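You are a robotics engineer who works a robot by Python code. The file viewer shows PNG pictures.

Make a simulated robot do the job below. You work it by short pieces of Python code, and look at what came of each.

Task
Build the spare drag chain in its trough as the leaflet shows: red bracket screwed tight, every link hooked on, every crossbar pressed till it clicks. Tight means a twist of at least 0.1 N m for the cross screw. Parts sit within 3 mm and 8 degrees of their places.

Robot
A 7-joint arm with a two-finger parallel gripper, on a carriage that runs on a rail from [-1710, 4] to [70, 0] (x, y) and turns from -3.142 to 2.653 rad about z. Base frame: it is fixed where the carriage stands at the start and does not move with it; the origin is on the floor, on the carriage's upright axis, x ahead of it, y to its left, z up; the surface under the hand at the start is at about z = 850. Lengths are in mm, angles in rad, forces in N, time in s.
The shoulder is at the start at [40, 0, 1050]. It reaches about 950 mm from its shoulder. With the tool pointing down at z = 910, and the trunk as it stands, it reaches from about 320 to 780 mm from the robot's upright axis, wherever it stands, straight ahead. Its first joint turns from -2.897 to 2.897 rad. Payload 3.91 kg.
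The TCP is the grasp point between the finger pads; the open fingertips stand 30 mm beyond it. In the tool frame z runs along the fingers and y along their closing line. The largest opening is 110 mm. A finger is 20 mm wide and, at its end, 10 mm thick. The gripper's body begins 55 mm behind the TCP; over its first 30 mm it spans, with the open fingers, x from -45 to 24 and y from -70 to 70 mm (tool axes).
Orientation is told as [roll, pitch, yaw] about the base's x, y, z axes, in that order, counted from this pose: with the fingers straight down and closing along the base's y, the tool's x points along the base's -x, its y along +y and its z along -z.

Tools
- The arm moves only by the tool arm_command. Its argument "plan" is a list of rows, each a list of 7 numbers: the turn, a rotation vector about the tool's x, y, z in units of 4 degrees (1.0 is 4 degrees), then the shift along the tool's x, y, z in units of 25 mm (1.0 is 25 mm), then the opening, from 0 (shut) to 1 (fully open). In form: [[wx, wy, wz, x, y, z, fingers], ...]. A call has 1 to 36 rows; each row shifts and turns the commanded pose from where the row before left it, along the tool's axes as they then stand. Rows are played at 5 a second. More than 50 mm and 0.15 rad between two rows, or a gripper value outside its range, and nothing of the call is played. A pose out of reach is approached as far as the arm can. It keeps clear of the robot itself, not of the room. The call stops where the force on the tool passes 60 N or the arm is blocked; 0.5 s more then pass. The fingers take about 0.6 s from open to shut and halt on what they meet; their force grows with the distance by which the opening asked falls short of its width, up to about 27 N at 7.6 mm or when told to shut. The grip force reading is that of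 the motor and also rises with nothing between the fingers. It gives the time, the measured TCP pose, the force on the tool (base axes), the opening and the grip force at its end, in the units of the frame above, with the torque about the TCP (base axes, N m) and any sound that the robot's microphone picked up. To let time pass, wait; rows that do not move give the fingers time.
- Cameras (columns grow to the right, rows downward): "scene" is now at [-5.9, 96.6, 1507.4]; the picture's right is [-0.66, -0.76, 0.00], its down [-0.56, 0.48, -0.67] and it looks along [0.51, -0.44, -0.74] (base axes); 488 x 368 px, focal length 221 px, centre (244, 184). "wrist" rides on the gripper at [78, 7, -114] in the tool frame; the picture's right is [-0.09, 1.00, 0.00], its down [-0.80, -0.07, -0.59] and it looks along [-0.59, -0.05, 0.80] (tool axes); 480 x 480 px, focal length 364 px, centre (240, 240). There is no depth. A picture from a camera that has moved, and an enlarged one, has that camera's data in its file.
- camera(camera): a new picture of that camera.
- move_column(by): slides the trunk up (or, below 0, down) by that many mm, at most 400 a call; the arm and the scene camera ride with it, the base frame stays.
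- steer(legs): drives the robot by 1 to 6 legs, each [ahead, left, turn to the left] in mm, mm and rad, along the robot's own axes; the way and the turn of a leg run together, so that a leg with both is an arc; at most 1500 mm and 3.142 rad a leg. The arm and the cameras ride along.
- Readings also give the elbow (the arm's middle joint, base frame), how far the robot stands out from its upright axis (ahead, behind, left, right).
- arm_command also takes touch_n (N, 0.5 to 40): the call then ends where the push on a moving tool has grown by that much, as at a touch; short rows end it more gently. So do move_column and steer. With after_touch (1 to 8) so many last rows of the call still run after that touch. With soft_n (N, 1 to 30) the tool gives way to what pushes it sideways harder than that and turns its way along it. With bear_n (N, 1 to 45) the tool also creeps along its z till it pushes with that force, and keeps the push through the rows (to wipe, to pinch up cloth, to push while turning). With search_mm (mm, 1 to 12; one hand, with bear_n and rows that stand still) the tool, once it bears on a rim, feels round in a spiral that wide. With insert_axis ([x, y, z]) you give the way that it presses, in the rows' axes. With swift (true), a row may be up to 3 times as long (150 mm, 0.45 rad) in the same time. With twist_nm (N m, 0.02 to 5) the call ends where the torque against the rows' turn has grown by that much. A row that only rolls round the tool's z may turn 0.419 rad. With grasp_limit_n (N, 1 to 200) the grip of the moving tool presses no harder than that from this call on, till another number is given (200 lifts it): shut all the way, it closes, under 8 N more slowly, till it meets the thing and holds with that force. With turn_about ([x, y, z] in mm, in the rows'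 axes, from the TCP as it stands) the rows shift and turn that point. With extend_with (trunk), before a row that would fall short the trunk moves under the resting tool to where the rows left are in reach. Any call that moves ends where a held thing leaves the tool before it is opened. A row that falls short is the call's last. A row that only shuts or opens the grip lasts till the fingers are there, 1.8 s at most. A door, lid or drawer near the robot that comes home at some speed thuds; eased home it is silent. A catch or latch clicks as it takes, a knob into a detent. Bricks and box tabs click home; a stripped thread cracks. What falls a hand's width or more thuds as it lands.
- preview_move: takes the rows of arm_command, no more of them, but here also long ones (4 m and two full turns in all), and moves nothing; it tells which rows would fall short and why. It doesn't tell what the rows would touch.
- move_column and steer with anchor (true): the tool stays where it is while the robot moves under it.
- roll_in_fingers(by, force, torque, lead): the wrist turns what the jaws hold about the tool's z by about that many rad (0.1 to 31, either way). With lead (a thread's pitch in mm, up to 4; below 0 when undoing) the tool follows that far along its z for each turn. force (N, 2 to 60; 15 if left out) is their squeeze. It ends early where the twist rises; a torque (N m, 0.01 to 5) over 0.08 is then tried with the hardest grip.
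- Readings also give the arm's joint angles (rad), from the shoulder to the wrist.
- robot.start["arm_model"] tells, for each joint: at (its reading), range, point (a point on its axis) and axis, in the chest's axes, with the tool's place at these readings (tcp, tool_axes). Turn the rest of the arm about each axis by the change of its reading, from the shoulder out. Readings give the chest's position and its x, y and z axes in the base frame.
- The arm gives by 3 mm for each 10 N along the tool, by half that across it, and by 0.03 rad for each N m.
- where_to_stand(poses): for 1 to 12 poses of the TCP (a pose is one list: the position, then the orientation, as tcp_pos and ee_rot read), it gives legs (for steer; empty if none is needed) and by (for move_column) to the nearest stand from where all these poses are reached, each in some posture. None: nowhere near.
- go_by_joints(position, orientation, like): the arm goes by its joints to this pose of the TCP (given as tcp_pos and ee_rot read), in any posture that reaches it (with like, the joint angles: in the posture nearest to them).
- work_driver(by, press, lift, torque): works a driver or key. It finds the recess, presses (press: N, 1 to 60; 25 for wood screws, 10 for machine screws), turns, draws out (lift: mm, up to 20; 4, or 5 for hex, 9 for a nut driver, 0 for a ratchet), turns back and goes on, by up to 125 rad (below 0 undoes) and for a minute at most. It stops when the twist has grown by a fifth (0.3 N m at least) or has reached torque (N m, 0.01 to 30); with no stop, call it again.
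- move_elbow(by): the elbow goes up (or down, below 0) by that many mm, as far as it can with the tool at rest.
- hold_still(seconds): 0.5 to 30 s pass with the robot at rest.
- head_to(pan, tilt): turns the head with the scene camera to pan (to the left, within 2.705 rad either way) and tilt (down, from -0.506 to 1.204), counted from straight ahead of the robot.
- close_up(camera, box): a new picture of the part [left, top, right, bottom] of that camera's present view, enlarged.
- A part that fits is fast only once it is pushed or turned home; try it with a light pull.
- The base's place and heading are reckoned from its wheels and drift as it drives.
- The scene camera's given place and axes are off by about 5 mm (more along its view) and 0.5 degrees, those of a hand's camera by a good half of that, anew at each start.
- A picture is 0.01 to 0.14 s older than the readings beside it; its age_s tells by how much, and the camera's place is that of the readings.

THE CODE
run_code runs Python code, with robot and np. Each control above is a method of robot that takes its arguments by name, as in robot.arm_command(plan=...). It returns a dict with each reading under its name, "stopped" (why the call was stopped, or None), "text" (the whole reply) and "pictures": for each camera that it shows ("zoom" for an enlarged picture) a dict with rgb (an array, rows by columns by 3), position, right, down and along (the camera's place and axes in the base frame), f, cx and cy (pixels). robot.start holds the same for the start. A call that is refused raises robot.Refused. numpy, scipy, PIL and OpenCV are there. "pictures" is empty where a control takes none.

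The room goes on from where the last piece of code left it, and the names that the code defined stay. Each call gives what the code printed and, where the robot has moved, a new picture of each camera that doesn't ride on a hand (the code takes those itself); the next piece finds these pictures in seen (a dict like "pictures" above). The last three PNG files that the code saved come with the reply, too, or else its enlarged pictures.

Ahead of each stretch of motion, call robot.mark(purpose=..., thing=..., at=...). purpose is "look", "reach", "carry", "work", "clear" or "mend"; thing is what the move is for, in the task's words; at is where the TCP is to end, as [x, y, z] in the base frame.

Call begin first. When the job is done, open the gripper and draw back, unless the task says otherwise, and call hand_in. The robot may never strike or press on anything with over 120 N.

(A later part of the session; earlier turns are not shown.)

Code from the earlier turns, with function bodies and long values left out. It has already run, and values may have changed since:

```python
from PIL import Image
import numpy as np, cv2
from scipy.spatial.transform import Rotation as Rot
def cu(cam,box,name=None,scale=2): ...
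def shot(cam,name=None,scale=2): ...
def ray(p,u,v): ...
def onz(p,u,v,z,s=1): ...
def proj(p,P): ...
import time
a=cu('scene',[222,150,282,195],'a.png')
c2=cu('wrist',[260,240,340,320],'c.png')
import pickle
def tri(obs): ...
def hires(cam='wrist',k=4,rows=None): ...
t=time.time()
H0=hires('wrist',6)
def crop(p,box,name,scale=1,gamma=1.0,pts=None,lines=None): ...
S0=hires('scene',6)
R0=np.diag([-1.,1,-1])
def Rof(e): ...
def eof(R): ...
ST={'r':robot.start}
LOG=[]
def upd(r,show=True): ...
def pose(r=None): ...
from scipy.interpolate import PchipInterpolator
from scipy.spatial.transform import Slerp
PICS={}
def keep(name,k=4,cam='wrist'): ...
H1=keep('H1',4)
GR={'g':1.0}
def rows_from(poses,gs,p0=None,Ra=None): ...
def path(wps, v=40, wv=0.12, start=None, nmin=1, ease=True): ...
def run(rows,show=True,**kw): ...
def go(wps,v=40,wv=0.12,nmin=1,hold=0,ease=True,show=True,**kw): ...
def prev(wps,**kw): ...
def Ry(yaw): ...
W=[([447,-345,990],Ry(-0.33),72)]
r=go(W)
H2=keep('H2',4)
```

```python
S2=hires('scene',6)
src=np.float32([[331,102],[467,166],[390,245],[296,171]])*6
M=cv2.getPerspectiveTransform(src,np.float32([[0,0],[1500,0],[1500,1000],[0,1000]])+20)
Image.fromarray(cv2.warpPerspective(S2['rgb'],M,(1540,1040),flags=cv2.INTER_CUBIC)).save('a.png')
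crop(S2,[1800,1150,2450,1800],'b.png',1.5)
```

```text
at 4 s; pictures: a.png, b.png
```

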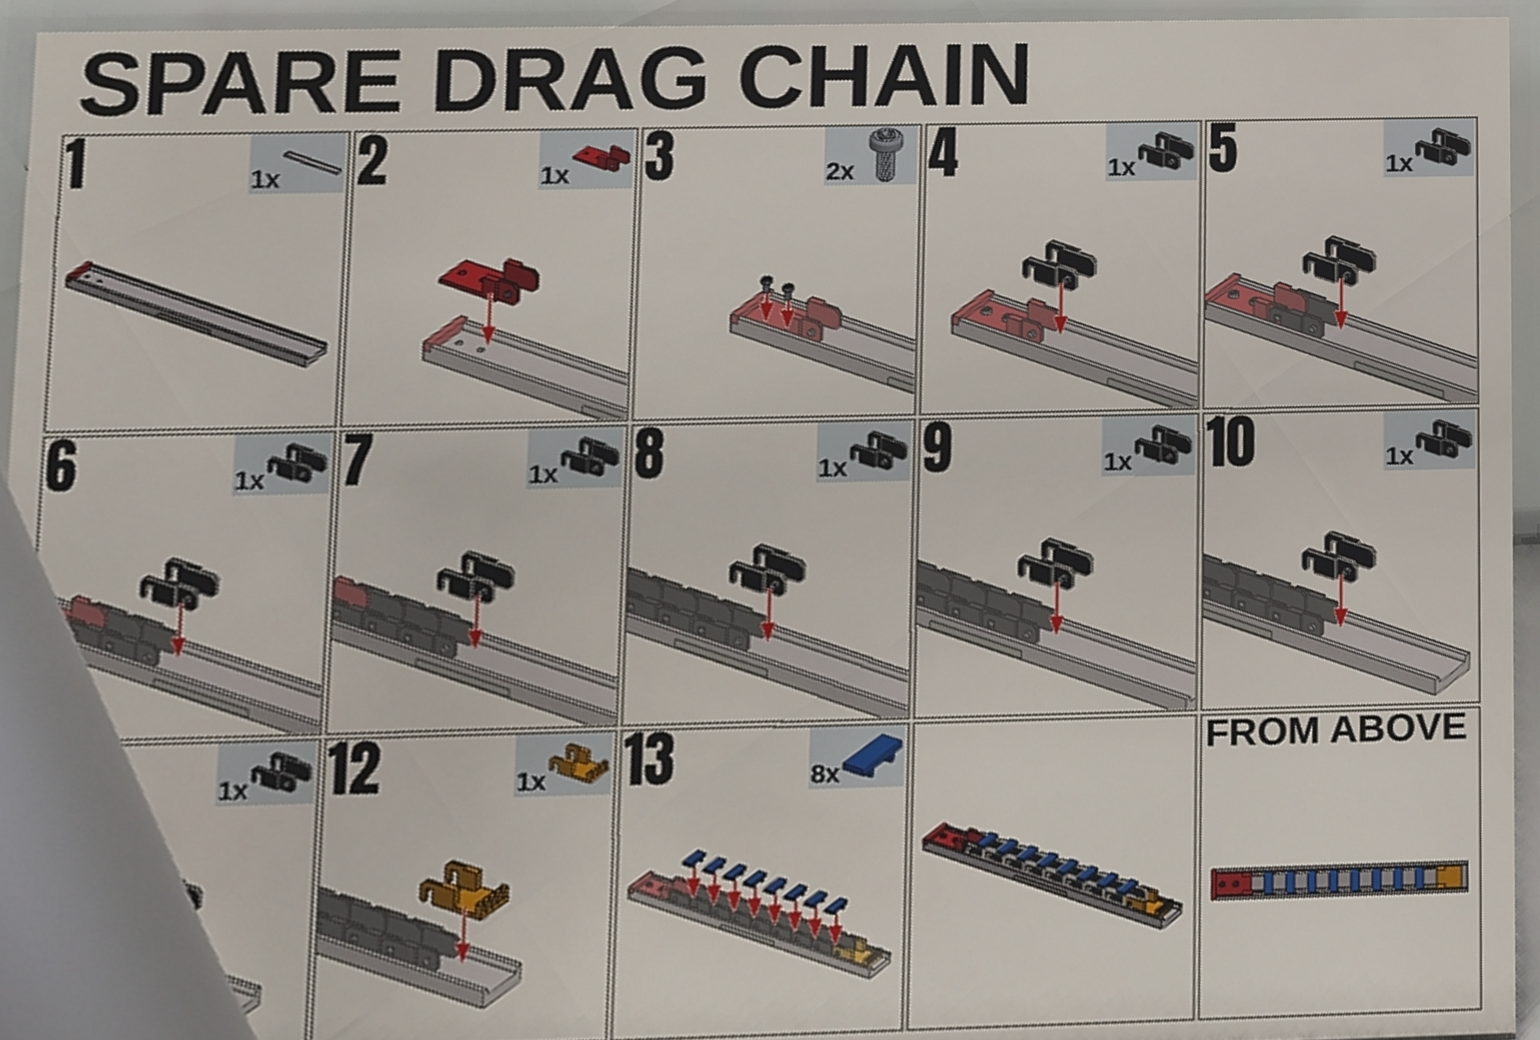

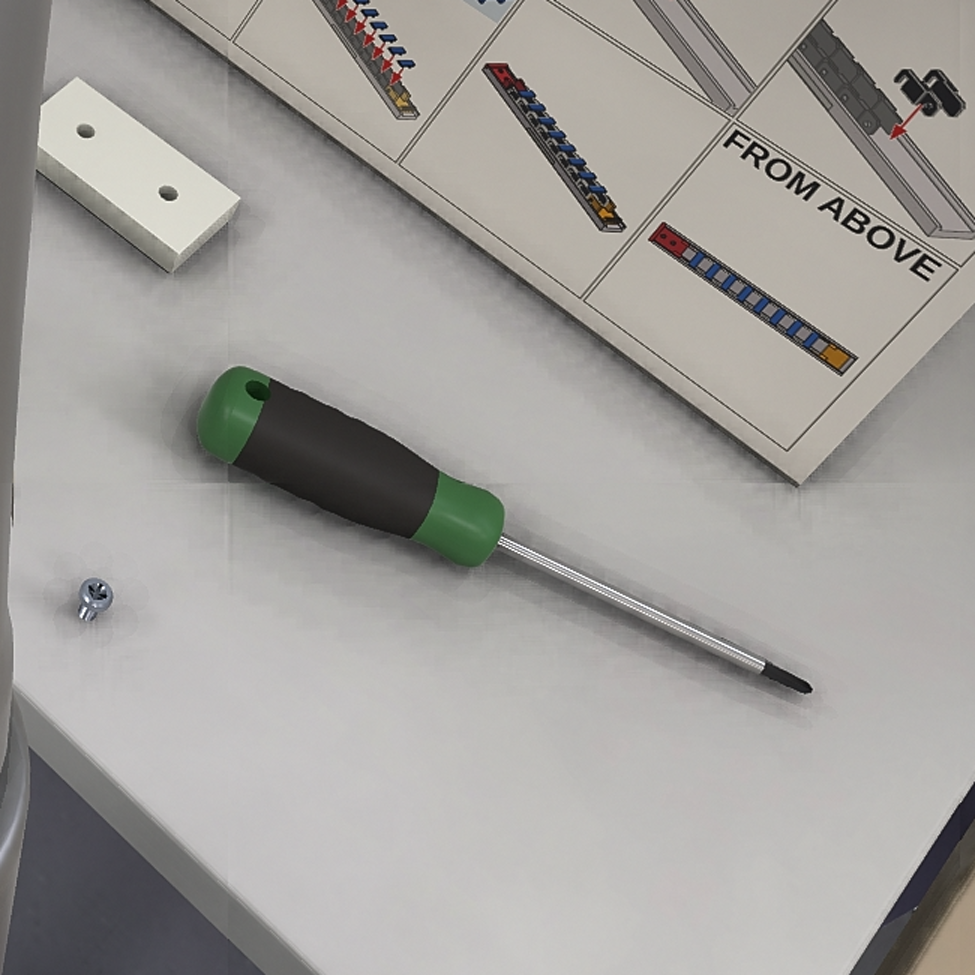

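```python
def mount(P):
    Rt=Rof(P['ee']); Rc=np.array([P['right'],P['down'],P['along']]).T
    return Rt.T@(P['position']-P['tcp']),Rt.T@Rc
np.set_printoptions(precision=4,suppress=True)
for n in ('H0','H1','H2'): 
    t_,R_=mount(PICS[n]); print(n,t_,R_.T.ravel())
np.set_printoptions(precision=2,suppress=True)
def toolpts(P,pts): return P['tcp']+np.array(pts,float)@Rof(P['ee']).T
w=72.6/2
fp=proj(H2,toolpts(H2,[[10,w,30],[-10,w,30],[10,-w,30],[-10,-w,30],[10,w,0],[10,-w,0]]))
print(fp)
crop(H2,[400,650,800,1100],'a.png',2,0.6,pts=fp)
crop(H2,[1200,600,1600,1050],'b.png',2,0.6,pts=fp)
crop(H2,[740,280,1160,840],'c.png',2,0.8)
```

```text
H0 [  77.5807    7.9084 -113.7634] [-0.0868  0.9962 -0.0022 -0.8022 -0.0712 -0.5928 -0.5907 -0.0497  0.8053]
H1 [  77.1785    5.7088 -113.7604] [-0.0877  0.9961 -0.0008 -0.8025 -0.0711 -0.5924 -0.5902 -0.0513  0.8056]
H2 [  76.7989    7.2135 -113.4305] [-0.0881  0.9962  0.0002 -0.8011 -0.0707 -0.5944 -0.592  -0.0526  0.8042]
[[1291.47  638.86]
 [1283.25  803.17]
 [ 613.04  694.26]
 [ 652.54  850.98]
 [1353.27  779.94]
 [ 550.06  841.35]]
at 4 s; pictures: a.png, b.png, c.png
```

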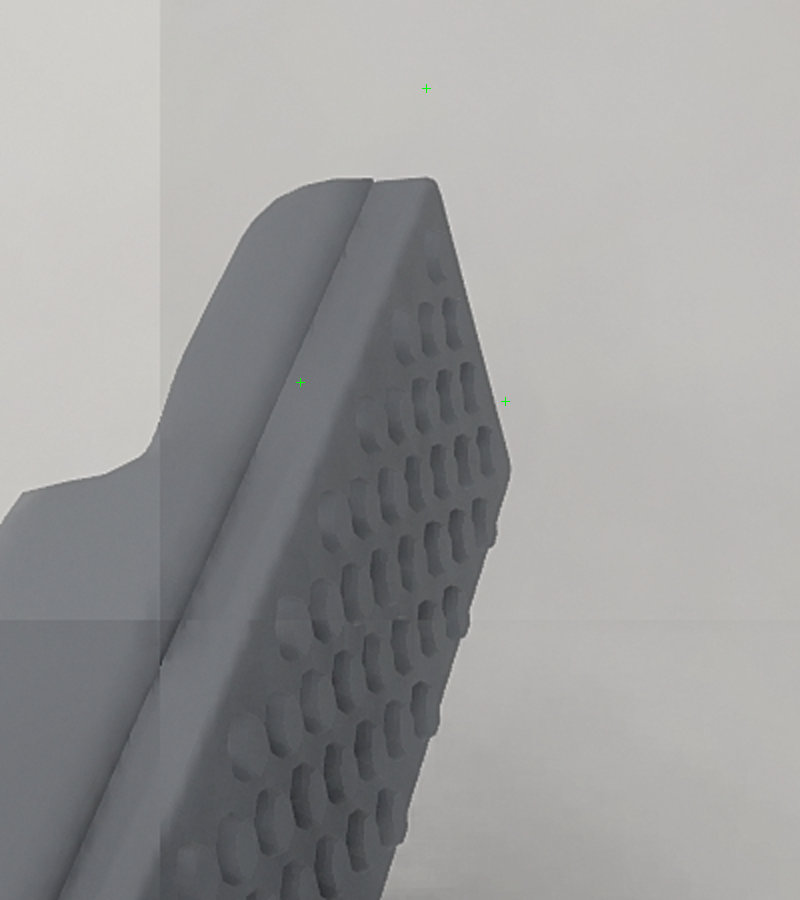

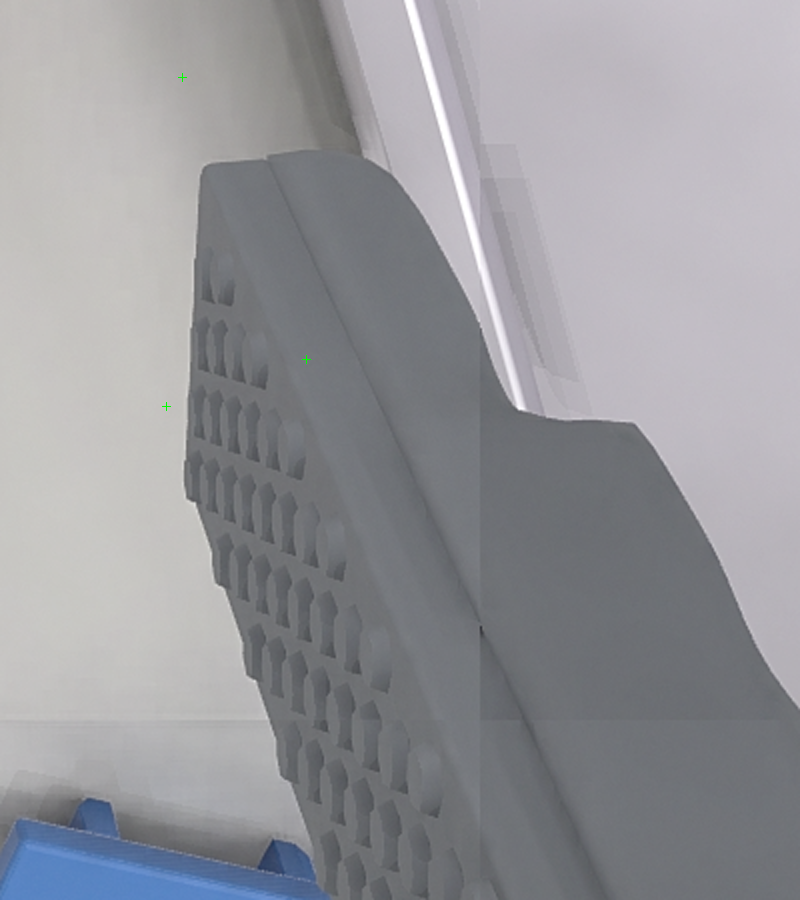

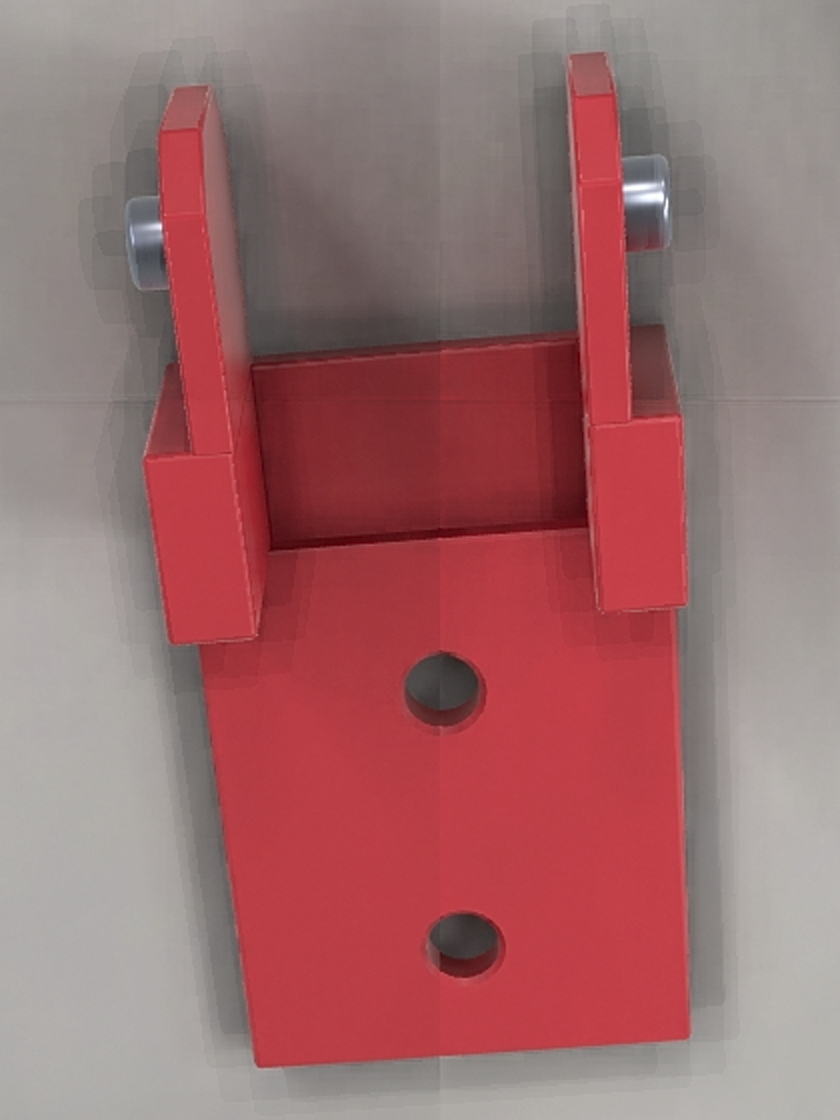

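```python
np.set_printoptions(precision=5,suppress=True)
for n in ('H0','H1','H2'):
    P=PICS[n]; print(n,P['position'],P['right'],P['down'],P['along'])
p=shot('wrist');print(p['position'],p['right'],p['down'],p['along'])
print(seen['scene']['position'],seen['scene']['along'],S0['position'],S0['along'],S2['position'],S2['along'])
np.set_printoptions(precision=2,suppress=True)
crop(H1,[0,0,1920,1400],'a.png',0.6)
crop(H0,[1100*1+0,1000,1700,1500],None)
im1=crop(H0,[500,1050,900,1450],None,2,0.6); im2=crop(H0,[2100,930,2500,1330],None,2,0.6)
Image.fromarray(np.hstack([im1,im2])).save('b.png')
```

```text
H0 [  67.4 -404.6 1254.4] [0.0878 0.9961 0.0014] [ 0.8009 -0.0714  0.5945] [ 0.5923 -0.0511 -0.8041]
H1 [ 142.1 -405.8 1254.3] [0.0887 0.996  0.    ] [ 0.8012 -0.0713  0.5941] [ 0.5918 -0.0527 -0.8044]
H2 [ 375.4 -313.4 1103.3] [ 0.4025  0.9155 -0.0013] [ 0.737  -0.3232  0.5937] [ 0.543  -0.2399 -0.8047]
[ 375.4 -313.4 1103.3] [ 0.4025  0.9155 -0.0013] [ 0.737  -0.3232  0.5937] [ 0.543  -0.2399 -0.8047]
[  68.9   96.6 1507.4] [ 0.5089 -0.4417 -0.7388] [  -5.9   96.6 1507.4] [ 0.509  -0.4418 -0.7388] [  68.9   96.6 1507.4] [ 0.5089 -0.4417 -0.7388]
at 4 s; pictures: a.png, b.png
```

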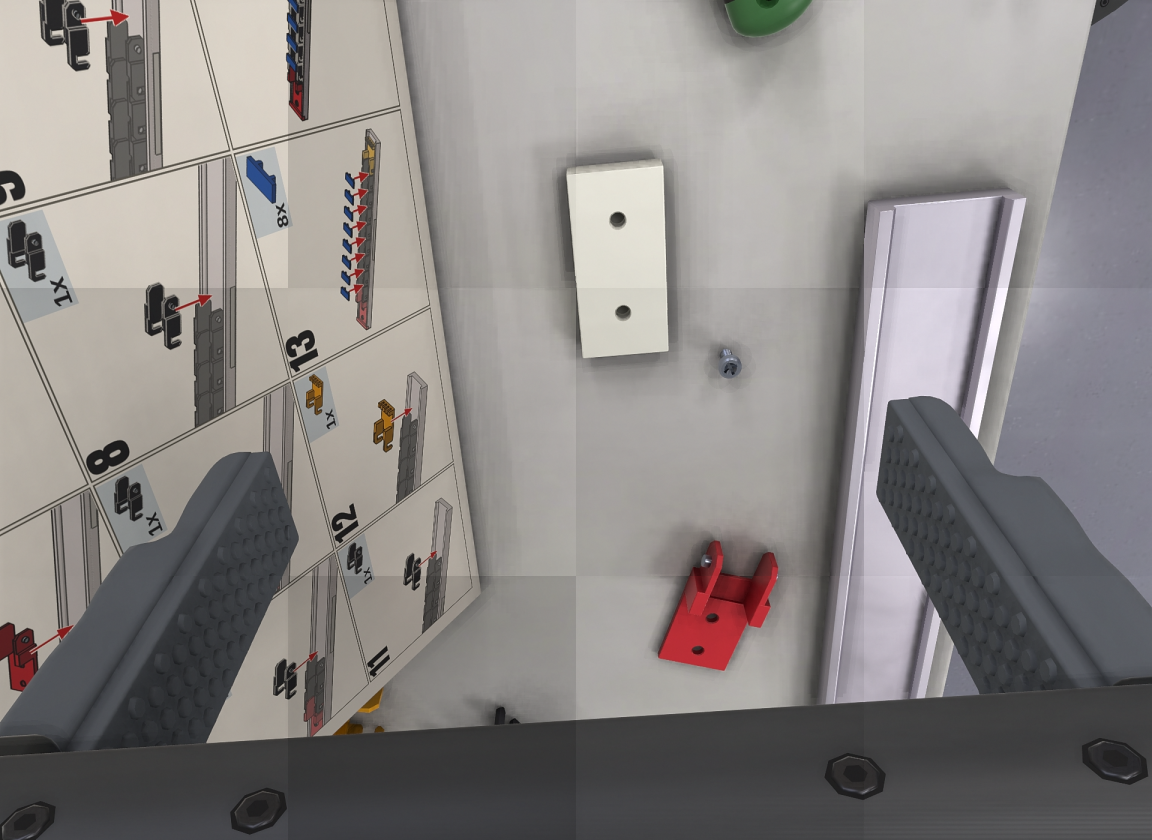

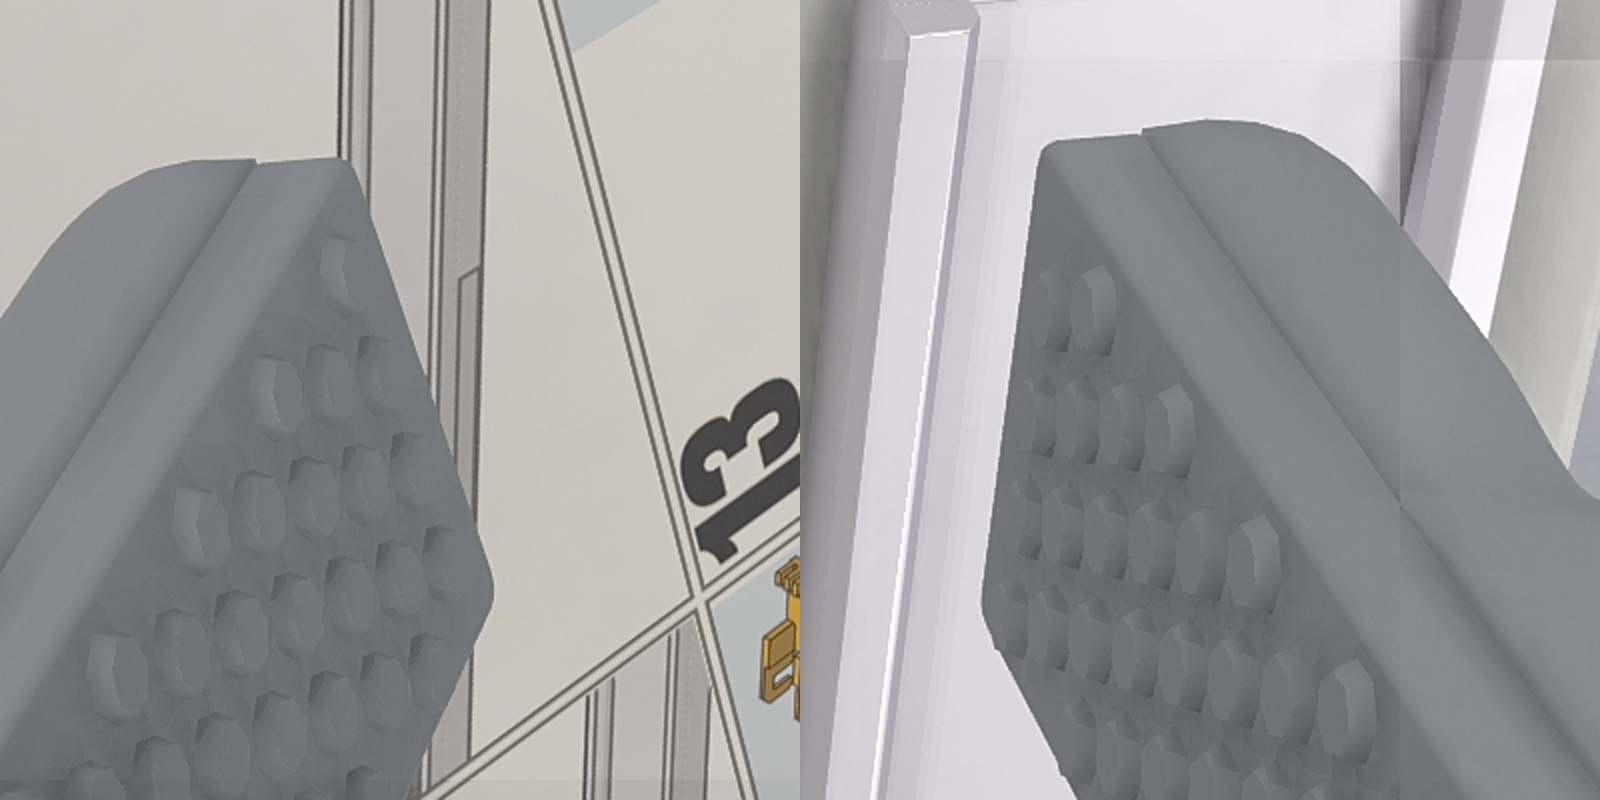

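```python
from scipy.optimize import least_squares
MS=[mount(PICS[n]) for n in ('H0','H1','H2')]
def mnom():
    t=np.mean([m[0] for m in MS],0); R=Rot.from_matrix(np.array([m[1] for m in MS])).mean().as_matrix(); return t,R
tn,Rn=mnom(); print(tn,Rn)
FO=[(6,110,-1,1,674.5,1127.5),(6,110,-1,-1,748,1347),(6,110,1,1,2221,1001),(6,110,1,-1,2190,1234),
    (4,72,-1,1,618,738),(4,72,-1,-1,656,884),(4,72,1,1,1301,681.5),(4,72,1,-1,1292.5,842.5)]
def fres(x):
    t=tn+x[:3];R=Rn@Rot.from_rotvec(x[5:8]).as_matrix();out=[]
    for k,w,sy,sx,u,v in FO:
        q=R.T@(np.array([sx*x[3],sy*(w/2+x[4]),30])-t)
        out+=[(240+364.23*q[0]/q[2]-u/k)*4,(240+364.23*q[1]/q[2]-v/k)*4]
    return np.r_[out,x[5:8]/0.005]
s=least_squares(fres,[0,0,0,10,0,0,0,0]);print(s.x,s.x[5:]*57.3,s.fun)
```

```text
[  77.19    6.94 -113.65] [[-0.09 -0.8  -0.59]
 [ 1.   -0.07 -0.05]
 [-0.   -0.59  0.81]]
[ 4.36  0.21  0.15  9.82  1.24 -0.   -0.    0.  ] [-0.01 -0.17  0.03] [-0.2  -0.44 -0.1  -0.13  0.07  0.22 -0.1   2.7   0.18 -0.46  0.18  1.98
 -0.12  0.65  0.1  -4.52 -0.05 -0.59  0.1 ]
at 4 s; pictures: none, as the robot has not moved
```

```python
CAL=np.r_[s.x[:3],s.x[5:8]]
def tpose(P):
    Rc=np.array([P['right'],P['down'],P['along']]).T
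    U,_,Vt=np.linalg.svd(Rc);Rc=U@Vt
    Rt=Rc@Rn.T; return np.array(P['position'])-Rt@tn,Rt
def cal(P,x=None):
    x=CAL if x is None else x
    pt,Rt=tpose(P); Rc=Rt@Rn@Rot.from_rotvec(x[3:6]).as_matrix()
    Q=dict(P);Q['position']=pt+Rt@(tn+x[:3]);Q['right'],Q['down'],Q['along']=Rc.T;return Q
crop(H1,[1060,860,1340,1140],'a.png',3.5,0.8)
crop(H0,[1660,1560,1980,1800],'b.png',3,0.8)
im1=crop(H1,[720,900,880,1060],None,3,1); im2=crop(H2,[140,670,300,830],None,3,1);im3=crop(H0,[1080,1590,1320,1830],None,2,1)
Image.fromarray(np.hstack([im1,im2,im3])).save('c.png')
```

```text
at 4 s; pictures: a.png, b.png, c.png
```

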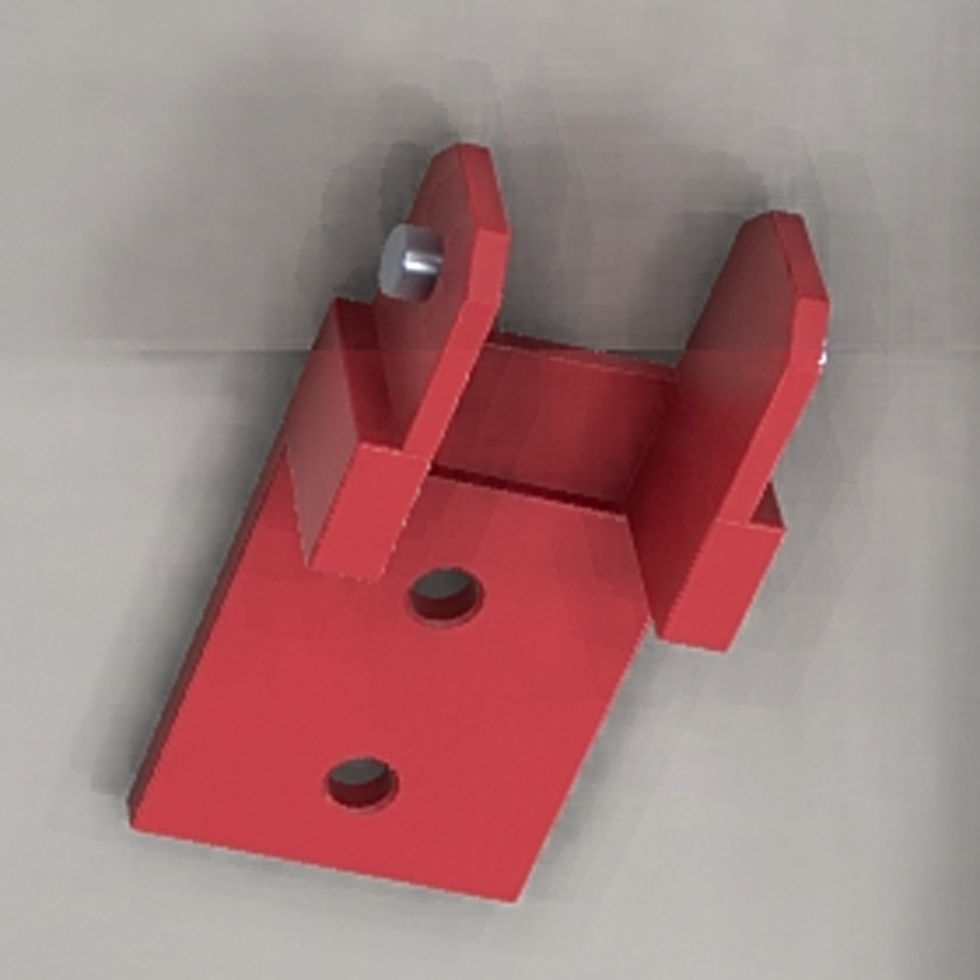

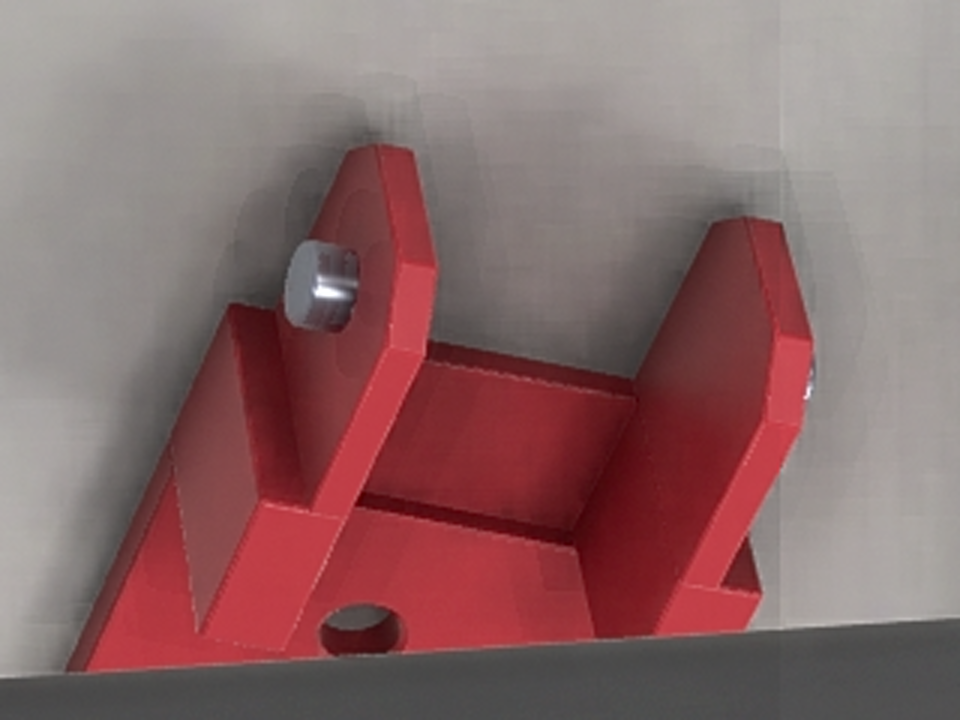

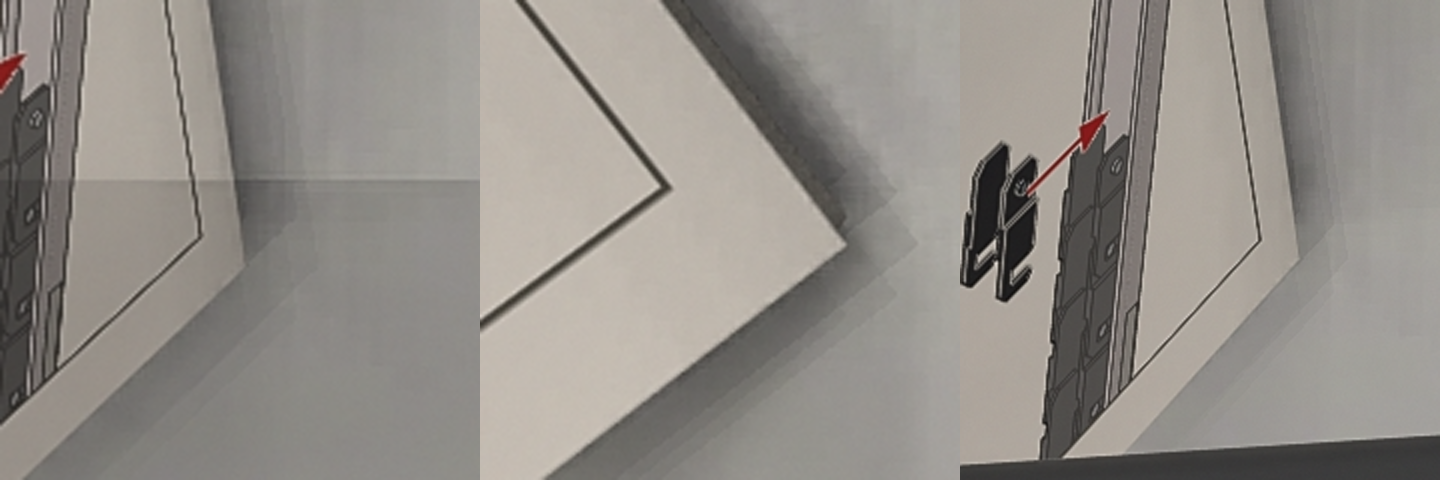

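```python
OBS={}
def ob(pt,pic,u,v,org=(0,0),s=1): OBS.setdefault(pt,{})[pic]=(org[0]+u/s,org[1]+v/s)
for pt,h1,h2,h0 in [('rb_h2',(445,598),(445,693),None),('rb_h1',(361,785),(464,947),None),('rb_cl',(135,827),(256,1067),None),('rb_cr',(517,904),(691,1037),None),
  ('rb_ln',(359,445),(146,457),(263,502)),('rb_rn',(786,528),(683,416),(762,594)),('rb_lf',(309,570),(169,643),(200,636)),('rb_rf',(727,652),(688,605),None),('rb_lb',(336,297),(168,364),(231,304))]:
    ob(pt,'H1',*h1,(1060,860),3.5);ob(pt,'H2',*h2,(740,280),2)
    if h0: ob(pt,'H0',*h0,(1660,1560),3)
ob('lf1','H1',202,237,(720,900),3);ob('lf1','H2',189,187,(140,670),3);ob('lf1','H0',300,240,(1080,1590),2)
ob('lf2','H1',245,264,(720,900),3);ob('lf2','H2',367,243,(140,670),3);ob('lf2','H0',339,257,(1080,1590),2)
sift=cv2.SIFT_create()
def smatch(n1,n2,maxn=40,thr=1.5,tag=None):
    out=[]
    ks=[]
    for n in (n1,n2):
        P=PICS[n];k=P['rgb'].shape[0]/1920
        g=cv2.cvtColor(P['rgb'],cv2.COLOR_RGB2GRAY)
        if k!=1: g=cv2.resize(g,(1920,1920),interpolation=cv2.INTER_AREA)
        kp,de=sift.detectAndCompute(g[:1150],None); ks.append((np.array([x.pt for x in kp])*k+.5*k,de))
    ms=cv2.BFMatcher().knnMatch(ks[0][1],ks[1][1],k=2)
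    A,B=cal(PICS[n1]),cal(PICS[n2])
    for m,m2 in ms:
        if m.distance<0.7*m2.distance:
            u=ks[0][0][m.queryIdx];v=ks[1][0][m.trainIdx]
            X,e=tri([(A,*u),(B,*v)])
            if e[0]<thr and 840<X[2]<1080: out.append((u,v,X,e[0]))
    return out
mm=smatch('H0','H1');print(len(mm),np.round([m[3] for m in mm][:30],2))
rng=np.random.default_rng(0)
for i in rng.permutation(len(mm))[:40]:
    ob('s01_%d'%i,'H0',*mm[i][0]);ob('s01_%d'%i,'H1',*mm[i][1])
def BA(usef=True,verbose=True,sp=0.25,sr=0.0005):
    names=sorted({p for o in OBS.values() for p in o}); pts=[k for k in OBS if len(OBS[k])>1]
    X0=np.array([tri([(cal(PICS[p]),*uv) for p,uv in OBS[k].items()])[0] for k in pts])
    TP={n:tpose(PICS[n]) for n in names}
    idx={n:[(i,OBS[k][n]) for i,k in enumerate(pts) if n in OBS[k]] for n in names}
    def f(x):
        c=x[:6];fg=x[6:8];D=x[8:8+6*len(names)].reshape(-1,6);X=x[8+6*len(names):].reshape(-1,3);out=[]
        Rm=Rn@Rot.from_rotvec(c[3:6]).as_matrix()
        for n,d in zip(names,D):
            pt,Rt=TP[n];pt=pt+d[:3];Rt=Rot.from_rotvec(d[3:]).as_matrix()@Rt
            P=PICS[n];k=P['f']/1457
            if idx[n]:
                q=(X[[i for i,_ in idx[n]]]-(pt+Rt@(tn+c[:3])))@(Rt@Rm)
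                uv=np.array([u for _,u in idx[n]])
                out.append(((q[:,:2]/q[:,2:]*P['f']+[P['cx'],P['cy']]-uv)/k/0.7).ravel())
            out.append(d[:3]/(sp if n!='H0' else 1.5));out.append(d[3:]/sr)
        out+= [c[:3]/3,c[3:]/0.005]
        if usef: out.append(fres(np.r_[c[:3],fg,c[3:]])[:-3]/2)
        else: out.append(fg-[10,1])
        return np.concatenate(out)
    s=least_squares(f,np.r_[CAL,10,1,np.zeros(6*len(names)),X0.ravel()],loss='soft_l1',f_scale=2,x_scale='jac')
    cov=np.linalg.inv(s.jac.T@s.jac);sd=np.sqrt(np.diag(cov))
    X=dict(zip(pts,s.x[8+6*len(names):].reshape(-1,3)))
    if verbose:
        print('dt',s.x[:3],'+-',sd[:3],'dr',s.x[3:6]*57.3,'+-',sd[3:6]*57.3,'fing',s.x[6:8],'cost',s.cost,len(s.fun))
        for n,d in zip(names,s.x[8:8+6*len(names)].reshape(-1,6)): print('  ',n,d[:3],d[3:]*57.3)
    return s.x[:6],X
c1,X=BA(False); print({k:v for k,v in X.items() if k[0]!='s'})
c1,X=BA(True); print({k:v for k,v in X.items() if k[0]!='s'})
```

```text
129 [0.76 0.78 0.79 0.77 0.79 0.74 0.82 0.79 0.79 0.79 0.73 0.88 0.79 0.8
 0.8  0.87 0.81 0.87 0.84 0.79 0.91 0.91 0.88 0.86 0.86 0.89 0.87 0.87
 0.93 0.93]
dt [ 1.01 -1.14 -0.01] +- [2.74 2.76 3.  ] dr [-0.08 -0.28  0.11] +- [0.16 0.19 0.27] fing [10.  1.] cost 59.63555103764482 242
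   H0 [-0.62 -1.41  0.07] [-0.02 -0.   -0.04]
   H1 [0.04 0.01 0.01] [0.01 0.   0.03]
   H2 [-0.02  0.03 -0.01] [0. 0. 0.]
{'rb_h2': array([ 472.23, -358.44,  856.86]), 'rb_h1': array([ 496.35, -367.16,  857.1 ]), 'rb_cl': array([ 499.88, -390.85,  857.64]), 'rb_cr': array([ 514.12, -350.93,  857.43]), 'rb_ln': array([ 436.94, -368.58,  875.99]), 'rb_rn': array([ 451.17, -328.61,  875.61]), 'rb_lf': array([ 451.27, -373.81,  876.42]), 'rb_rf': array([ 465.64, -333.79,  875.97]), 'rb_lb': array([ 436.92, -368.62,  852.79]), 'lf1': array([ 431.99, -493.56,  863.29]), 'lf2': array([ 441.22, -490.66,  856.92])}
dt [4.55 0.15 0.52] +- [0.71 0.36 1.1 ] dr [-0.14 -0.15  0.06] +- [0.12 0.11 0.1 ] fing [9.79 1.17] cost 63.908154407884524 256
   H0 [-0.8  -1.53  0.02] [-0.02 -0.   -0.03]
   H1 [0.05 0.03 0.03] [ 0.02 -0.    0.03]
   H2 [-0.03  0.01 -0.03] [ 0.  0. -0.]
{'rb_h2': array([ 470.03, -355.83,  855.7 ]), 'rb_h1': array([ 494.24, -364.53,  855.96]), 'rb_cl': array([ 497.82, -388.28,  856.49]), 'rb_cr': array([ 512.03, -348.22,  856.32]), 'rb_ln': array([ 434.63, -366.08,  874.84]), 'rb_rn': array([ 448.82, -325.97,  874.53]), 'rb_lf': array([ 449.01, -371.3 ,  875.28]), 'rb_rf': array([ 463.34, -331.14,  874.89]), 'rb_lb': array([ 434.64, -366.1 ,  851.58]), 'lf1': array([ 429.92, -491.42,  861.98]), 'lf2': array([ 439.18, -488.49,  855.6 ])}
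at 4 s; pictures: none, as the robot has not moved
```

```python
CAL=c1
crop(H1,[1420,290,1740,430],'a.png',4,1.5)
crop(H0,[2090,850,2520,1030],'b.png',3,1.5)
crop(H2,[1150,0,1850,500],'c.png',1.5,1.3)
```

```text
at 4 s; pictures: a.png, b.png, c.png
```

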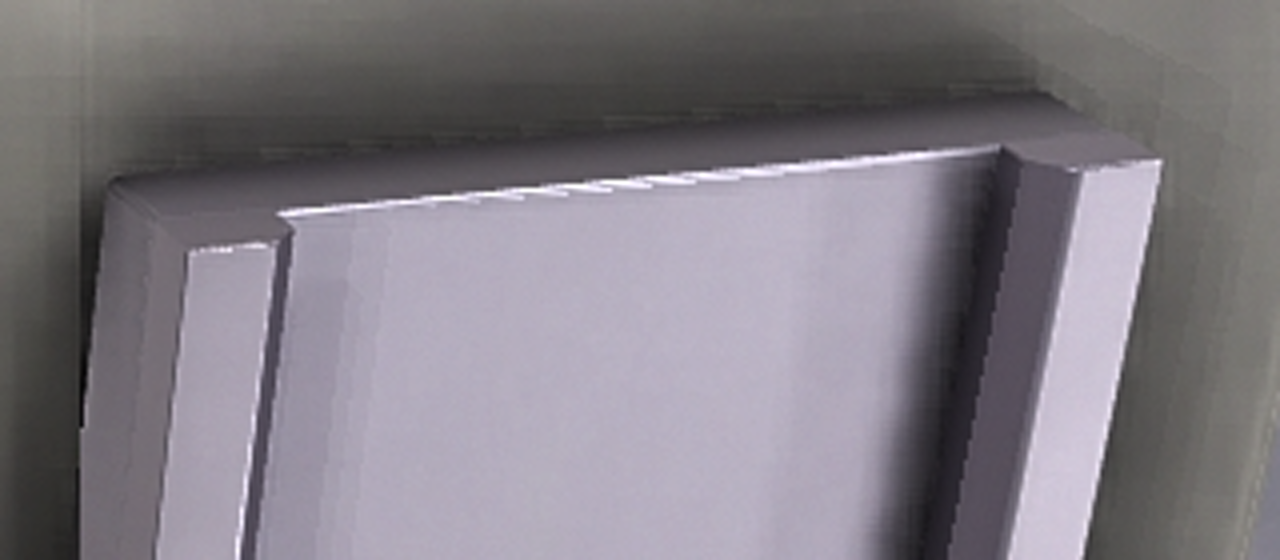

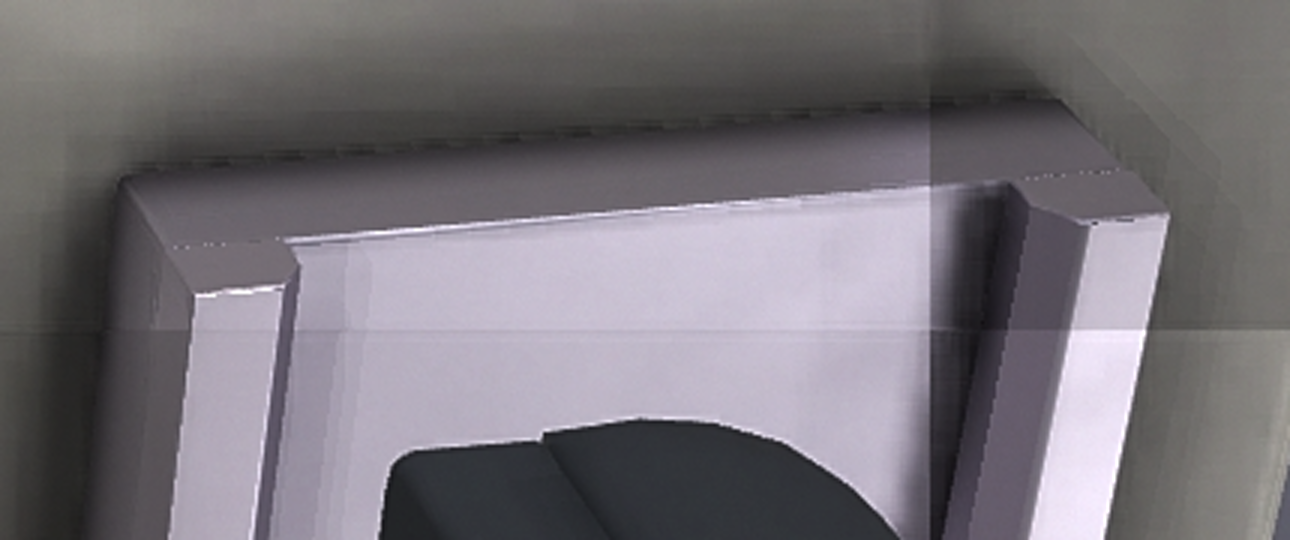

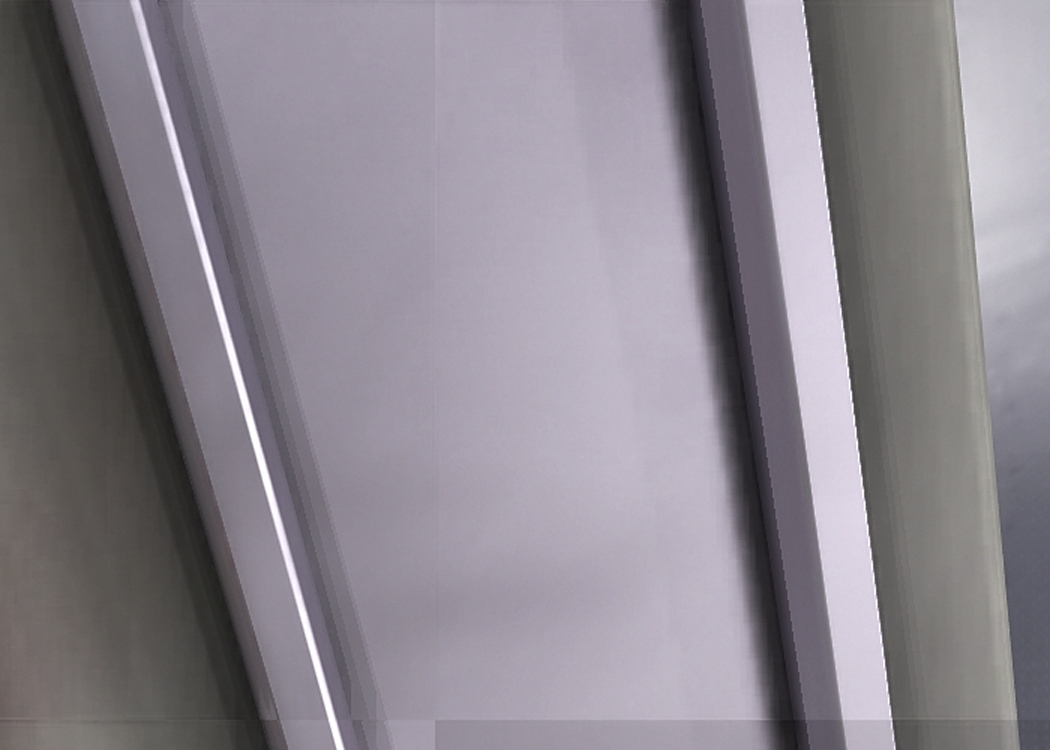

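```python
for pt,h1,h0 in [('tr_lb',(108,183),(118,178)),('tr_lto',(188,252),(194,295)),('tr_lti',(274,244),(284,288)),('tr_lm',(293,233),(300,264)),('tr_lf',(279,214),(285,240)),
   ('tr_rf',(1002,146),(1010,180)),('tr_rm',(1020,160),(1029,205)),('tr_rti',(1076,170),(1087,225)),('tr_rto',(1162,158),(1170,215)),('tr_rb',(1048,93),(1062,99))]:
    ob(pt,'H1',*h1,(1420,290),4);ob(pt,'H0',*h0,(2090,850),3)
c1,X=BA(True)
for k,v in X.items():
    if k[:2] in('tr','rb'): print(k,v)
CAL=c1
Q=cal(H2)
for v in (0,750): print(onz(Q,1150+(803 if v==0 else 895)/1.5,v/1.5,867.5),onz(Q,1150+(745 if v==0 else 843)/1.5,v/1.5,867.5),onz(Q,1150+(72 if v==0 else 285)/1.5,v/1.5,867.5))
```

```text
dt [4.56 0.11 0.53] +- [0.71 0.35 1.1 ] dr [-0.15 -0.14  0.07] +- [0.12 0.11 0.1 ] fing [9.79 1.17] cost 66.39408806560789 296
   H0 [-0.53 -1.65 -0.33] [-0.02 -0.01 -0.02]
   H1 [0.05 0.03 0.05] [0.02 0.   0.02]
   H2 [-0.03  0.01 -0.04] [ 0.  0. -0.]
rb_h2 [ 470.   -355.79  855.81]
rb_h1 [ 494.21 -364.49  856.06]
rb_cl [ 497.8  -388.24  856.58]
rb_cr [ 511.98 -348.18  856.45]
rb_ln [ 434.64 -366.07  874.85]
rb_rn [ 448.82 -325.96  874.56]
rb_lf [ 449.02 -371.28  875.31]
rb_rf [ 463.3  -331.12  875.02]
rb_lb [ 434.65 -366.08  851.61]
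tr_lb [ 244.83 -287.88  850.16]
tr_lto [ 244.25 -288.13  869.67]
tr_lti [ 244.29 -282.69  869.59]
tr_lm [ 245.01 -280.19  864.87]
tr_lf [ 244.42 -280.5   862.49]
tr_rf [ 244.31 -235.66  862.85]
tr_rm [ 244.16 -236.08  866.96]
tr_rti [ 244.12 -233.96  870.5 ]
tr_rto [ 243.76 -229.04  870.87]
tr_rb [ 244.53 -228.16  850.99]
[ 422.42 -228.18  867.5 ] [ 420.31 -232.94  867.5 ] [ 395.83 -288.28  867.5 ]
[ 496.81 -228.16  867.5 ] [ 494.53 -233.31  867.5 ] [ 470.11 -288.64  867.5 ]
at 4 s; pictures: none, as the robot has not moved
```

```python
def sync(r=None):
    r=r or ST['r']
    p=r.get('pictures',{}).get('wrist') if r.get('pictures') else None
    if p is None: p=robot.camera(camera='wrist')['pictures']['wrist']
    P=dict(p);P['tcp']=np.array(r['tcp_pos']);P['ee']=np.array(r['ee_rot'])
    MS.append(mount(P)); ST['cam']=P; ST['pose']=tpose(P)
def upd(r,show=True):
    ST['r']=r; LOG.append({k:v for k,v in r.items() if k!='pictures'}); sync(r)
    if show:
        known=('time_s','tcp_pos','ee_rot','ft_force','torque','width','gripper_force','joint angles','elbow','trunk travel','robot x','stands out','chest','head pan','joints allow')
        ex=[l for l in r['text'].split('\n') if not l.startswith(known)]
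        p,R=ST['pose']
        print('t',r['time_s'],'p',p.round(2),'e',[round(float(x),4) for x in eof(R)],'F',r['ft_force'],'T',r['torque'],'w',r['width'],'gf',r['gripper_force'],'\n q',r['joint angles'],'stopped:',r['stopped'],ex)
    return r
def pose(): return ST['pose'][0].copy(),ST['pose'][1].copy()
print(list(r['pictures'].keys()))
sync(); print(pose()[0],eof(pose()[1])*1000)
robot.mark(purpose='reach',thing='red bracket',at=[449,-348.6,893.5])
r=go([([449,-348.6,893.5],Ry(-0.342),56)],v=25)
H3=keep('H3',4)
crop(H3,[300,300,1700,1300],'a.png',0.8,0.8)
```

```text
[]
[ 446.23 -345.    989.69] [  -2.27   -0.35 -326.58]
t 5.8 p [ 449.44 -348.59  893.47] e [-0.0021, 0.0012, -0.3432] F [0.4, 0.3, 0.2] T [-0.03, 0.05, 0.01] w 56.5 gf 0.1 
 q [0.724, 0.546, -0.101, 1.92, 0.08, 0.682, -0.532] stopped: None []
at 6 s; pictures: scene, a.png
```

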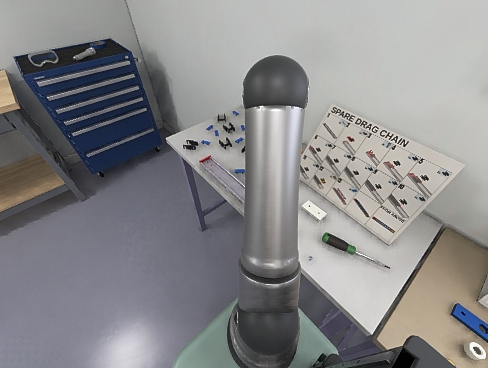

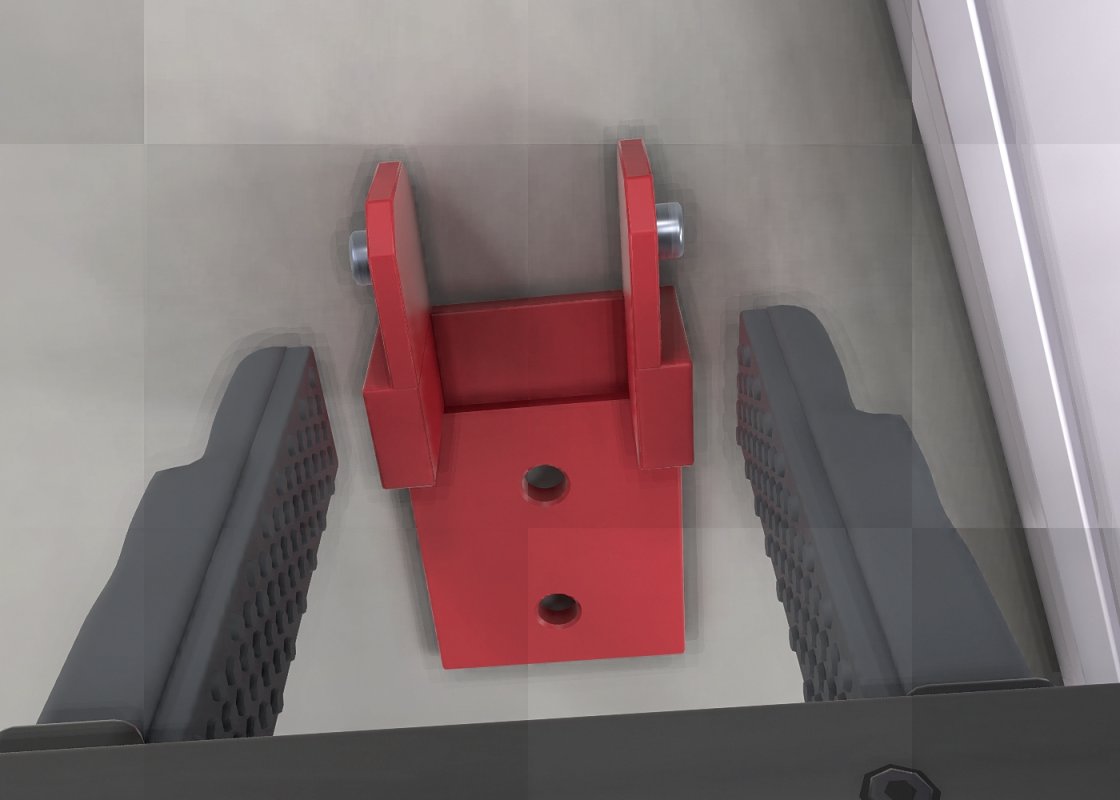

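```python
for pt,h in [('rb_h2',(546,484.5)),('rb_h1',(559.5,611)),('rb_cl',(443,669)),('rb_cr',(685,652)),('rb_ln',(363,391)),('rb_rn',(692,362)),('rb_lf',(383,489)),('rb_rf',(693,464))]:
    ob(pt,'H3',*h,(300,300),0.8)
tn,Rn=mnom()
c1,X=BA(True);CAL=c1
for k,v in X.items():
    if k[:2] in('rb',): print(k,v)
def grip(mm,n=1,**kw): return run([[0,0,0,0,0,0,mm/110]]*n,**kw)
r=grip(0,2)
G1=keep('G1',4)
robot.mark(purpose='carry',thing='red bracket',at=[675,-258,905])
p,R=pose()
r=go([(p+[0,0,40],R),([540,-305,965],Ry(-0.18)),([668,-258.2,945],Ry(0))],v=40)
H4=keep('H4',4)
crop(H4,[300,100,1700,1300],'a.png',0.8,0.8)
```

```text
dt [ 4.45 -0.29  0.49] +- [0.67 0.26 1.09] dr [-0.06 -0.11  0.08] +- [0.07 0.08 0.09] fing [9.79 1.2 ] cost 69.68714375607738 318
   H0 [-0.58 -1.69 -0.2 ] [-0.02 -0.01 -0.02]
   H1 [0.06 0.   0.07] [0.01 0.   0.02]
   H2 [-0.05  0.17 -0.12] [0.01 0.   0.  ]
   H3 [ 0.01 -0.13  0.05] [ 0.    0.   -0.01]
rb_h2 [ 469.93 -355.89  854.94]
rb_h1 [ 494.22 -364.45  855.39]
rb_cl [ 497.71 -388.39  855.78]
rb_cr [ 512.11 -348.26  855.39]
rb_ln [ 434.46 -366.2   874.28]
rb_rn [ 448.74 -325.99  873.69]
rb_lf [ 449.02 -371.37  874.39]
rb_rf [ 463.31 -331.19  874.01]
rb_lb [ 434.47 -366.17  850.88]
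t 6.8 p [ 449.33 -348.8   893.21] e [-0.0014, 0.0016, -0.3427] F [-0.6, -0.4, 0.2] T [-0.01, -0.01, 0.04] w 42.0 gf 27.6 
 q [0.724, 0.546, -0.101, 1.92, 0.08, 0.682, -0.532] stopped: None ['mean force: [-0.08, 0.02, -0.07]']
t 9.3 p [ 666.49 -258.25  945.52] e [0.0022, -0.0026, -0.0053] F [-0.1, 0.3, -0.2] T [0.02, 0.03, 0.03] w 42.0 gf 27.3 
 q [0.442, 0.737, 0.003, 1.384, 0.0, 1.021, -0.433] stopped: None []
at 9 s; pictures: scene, a.png
```

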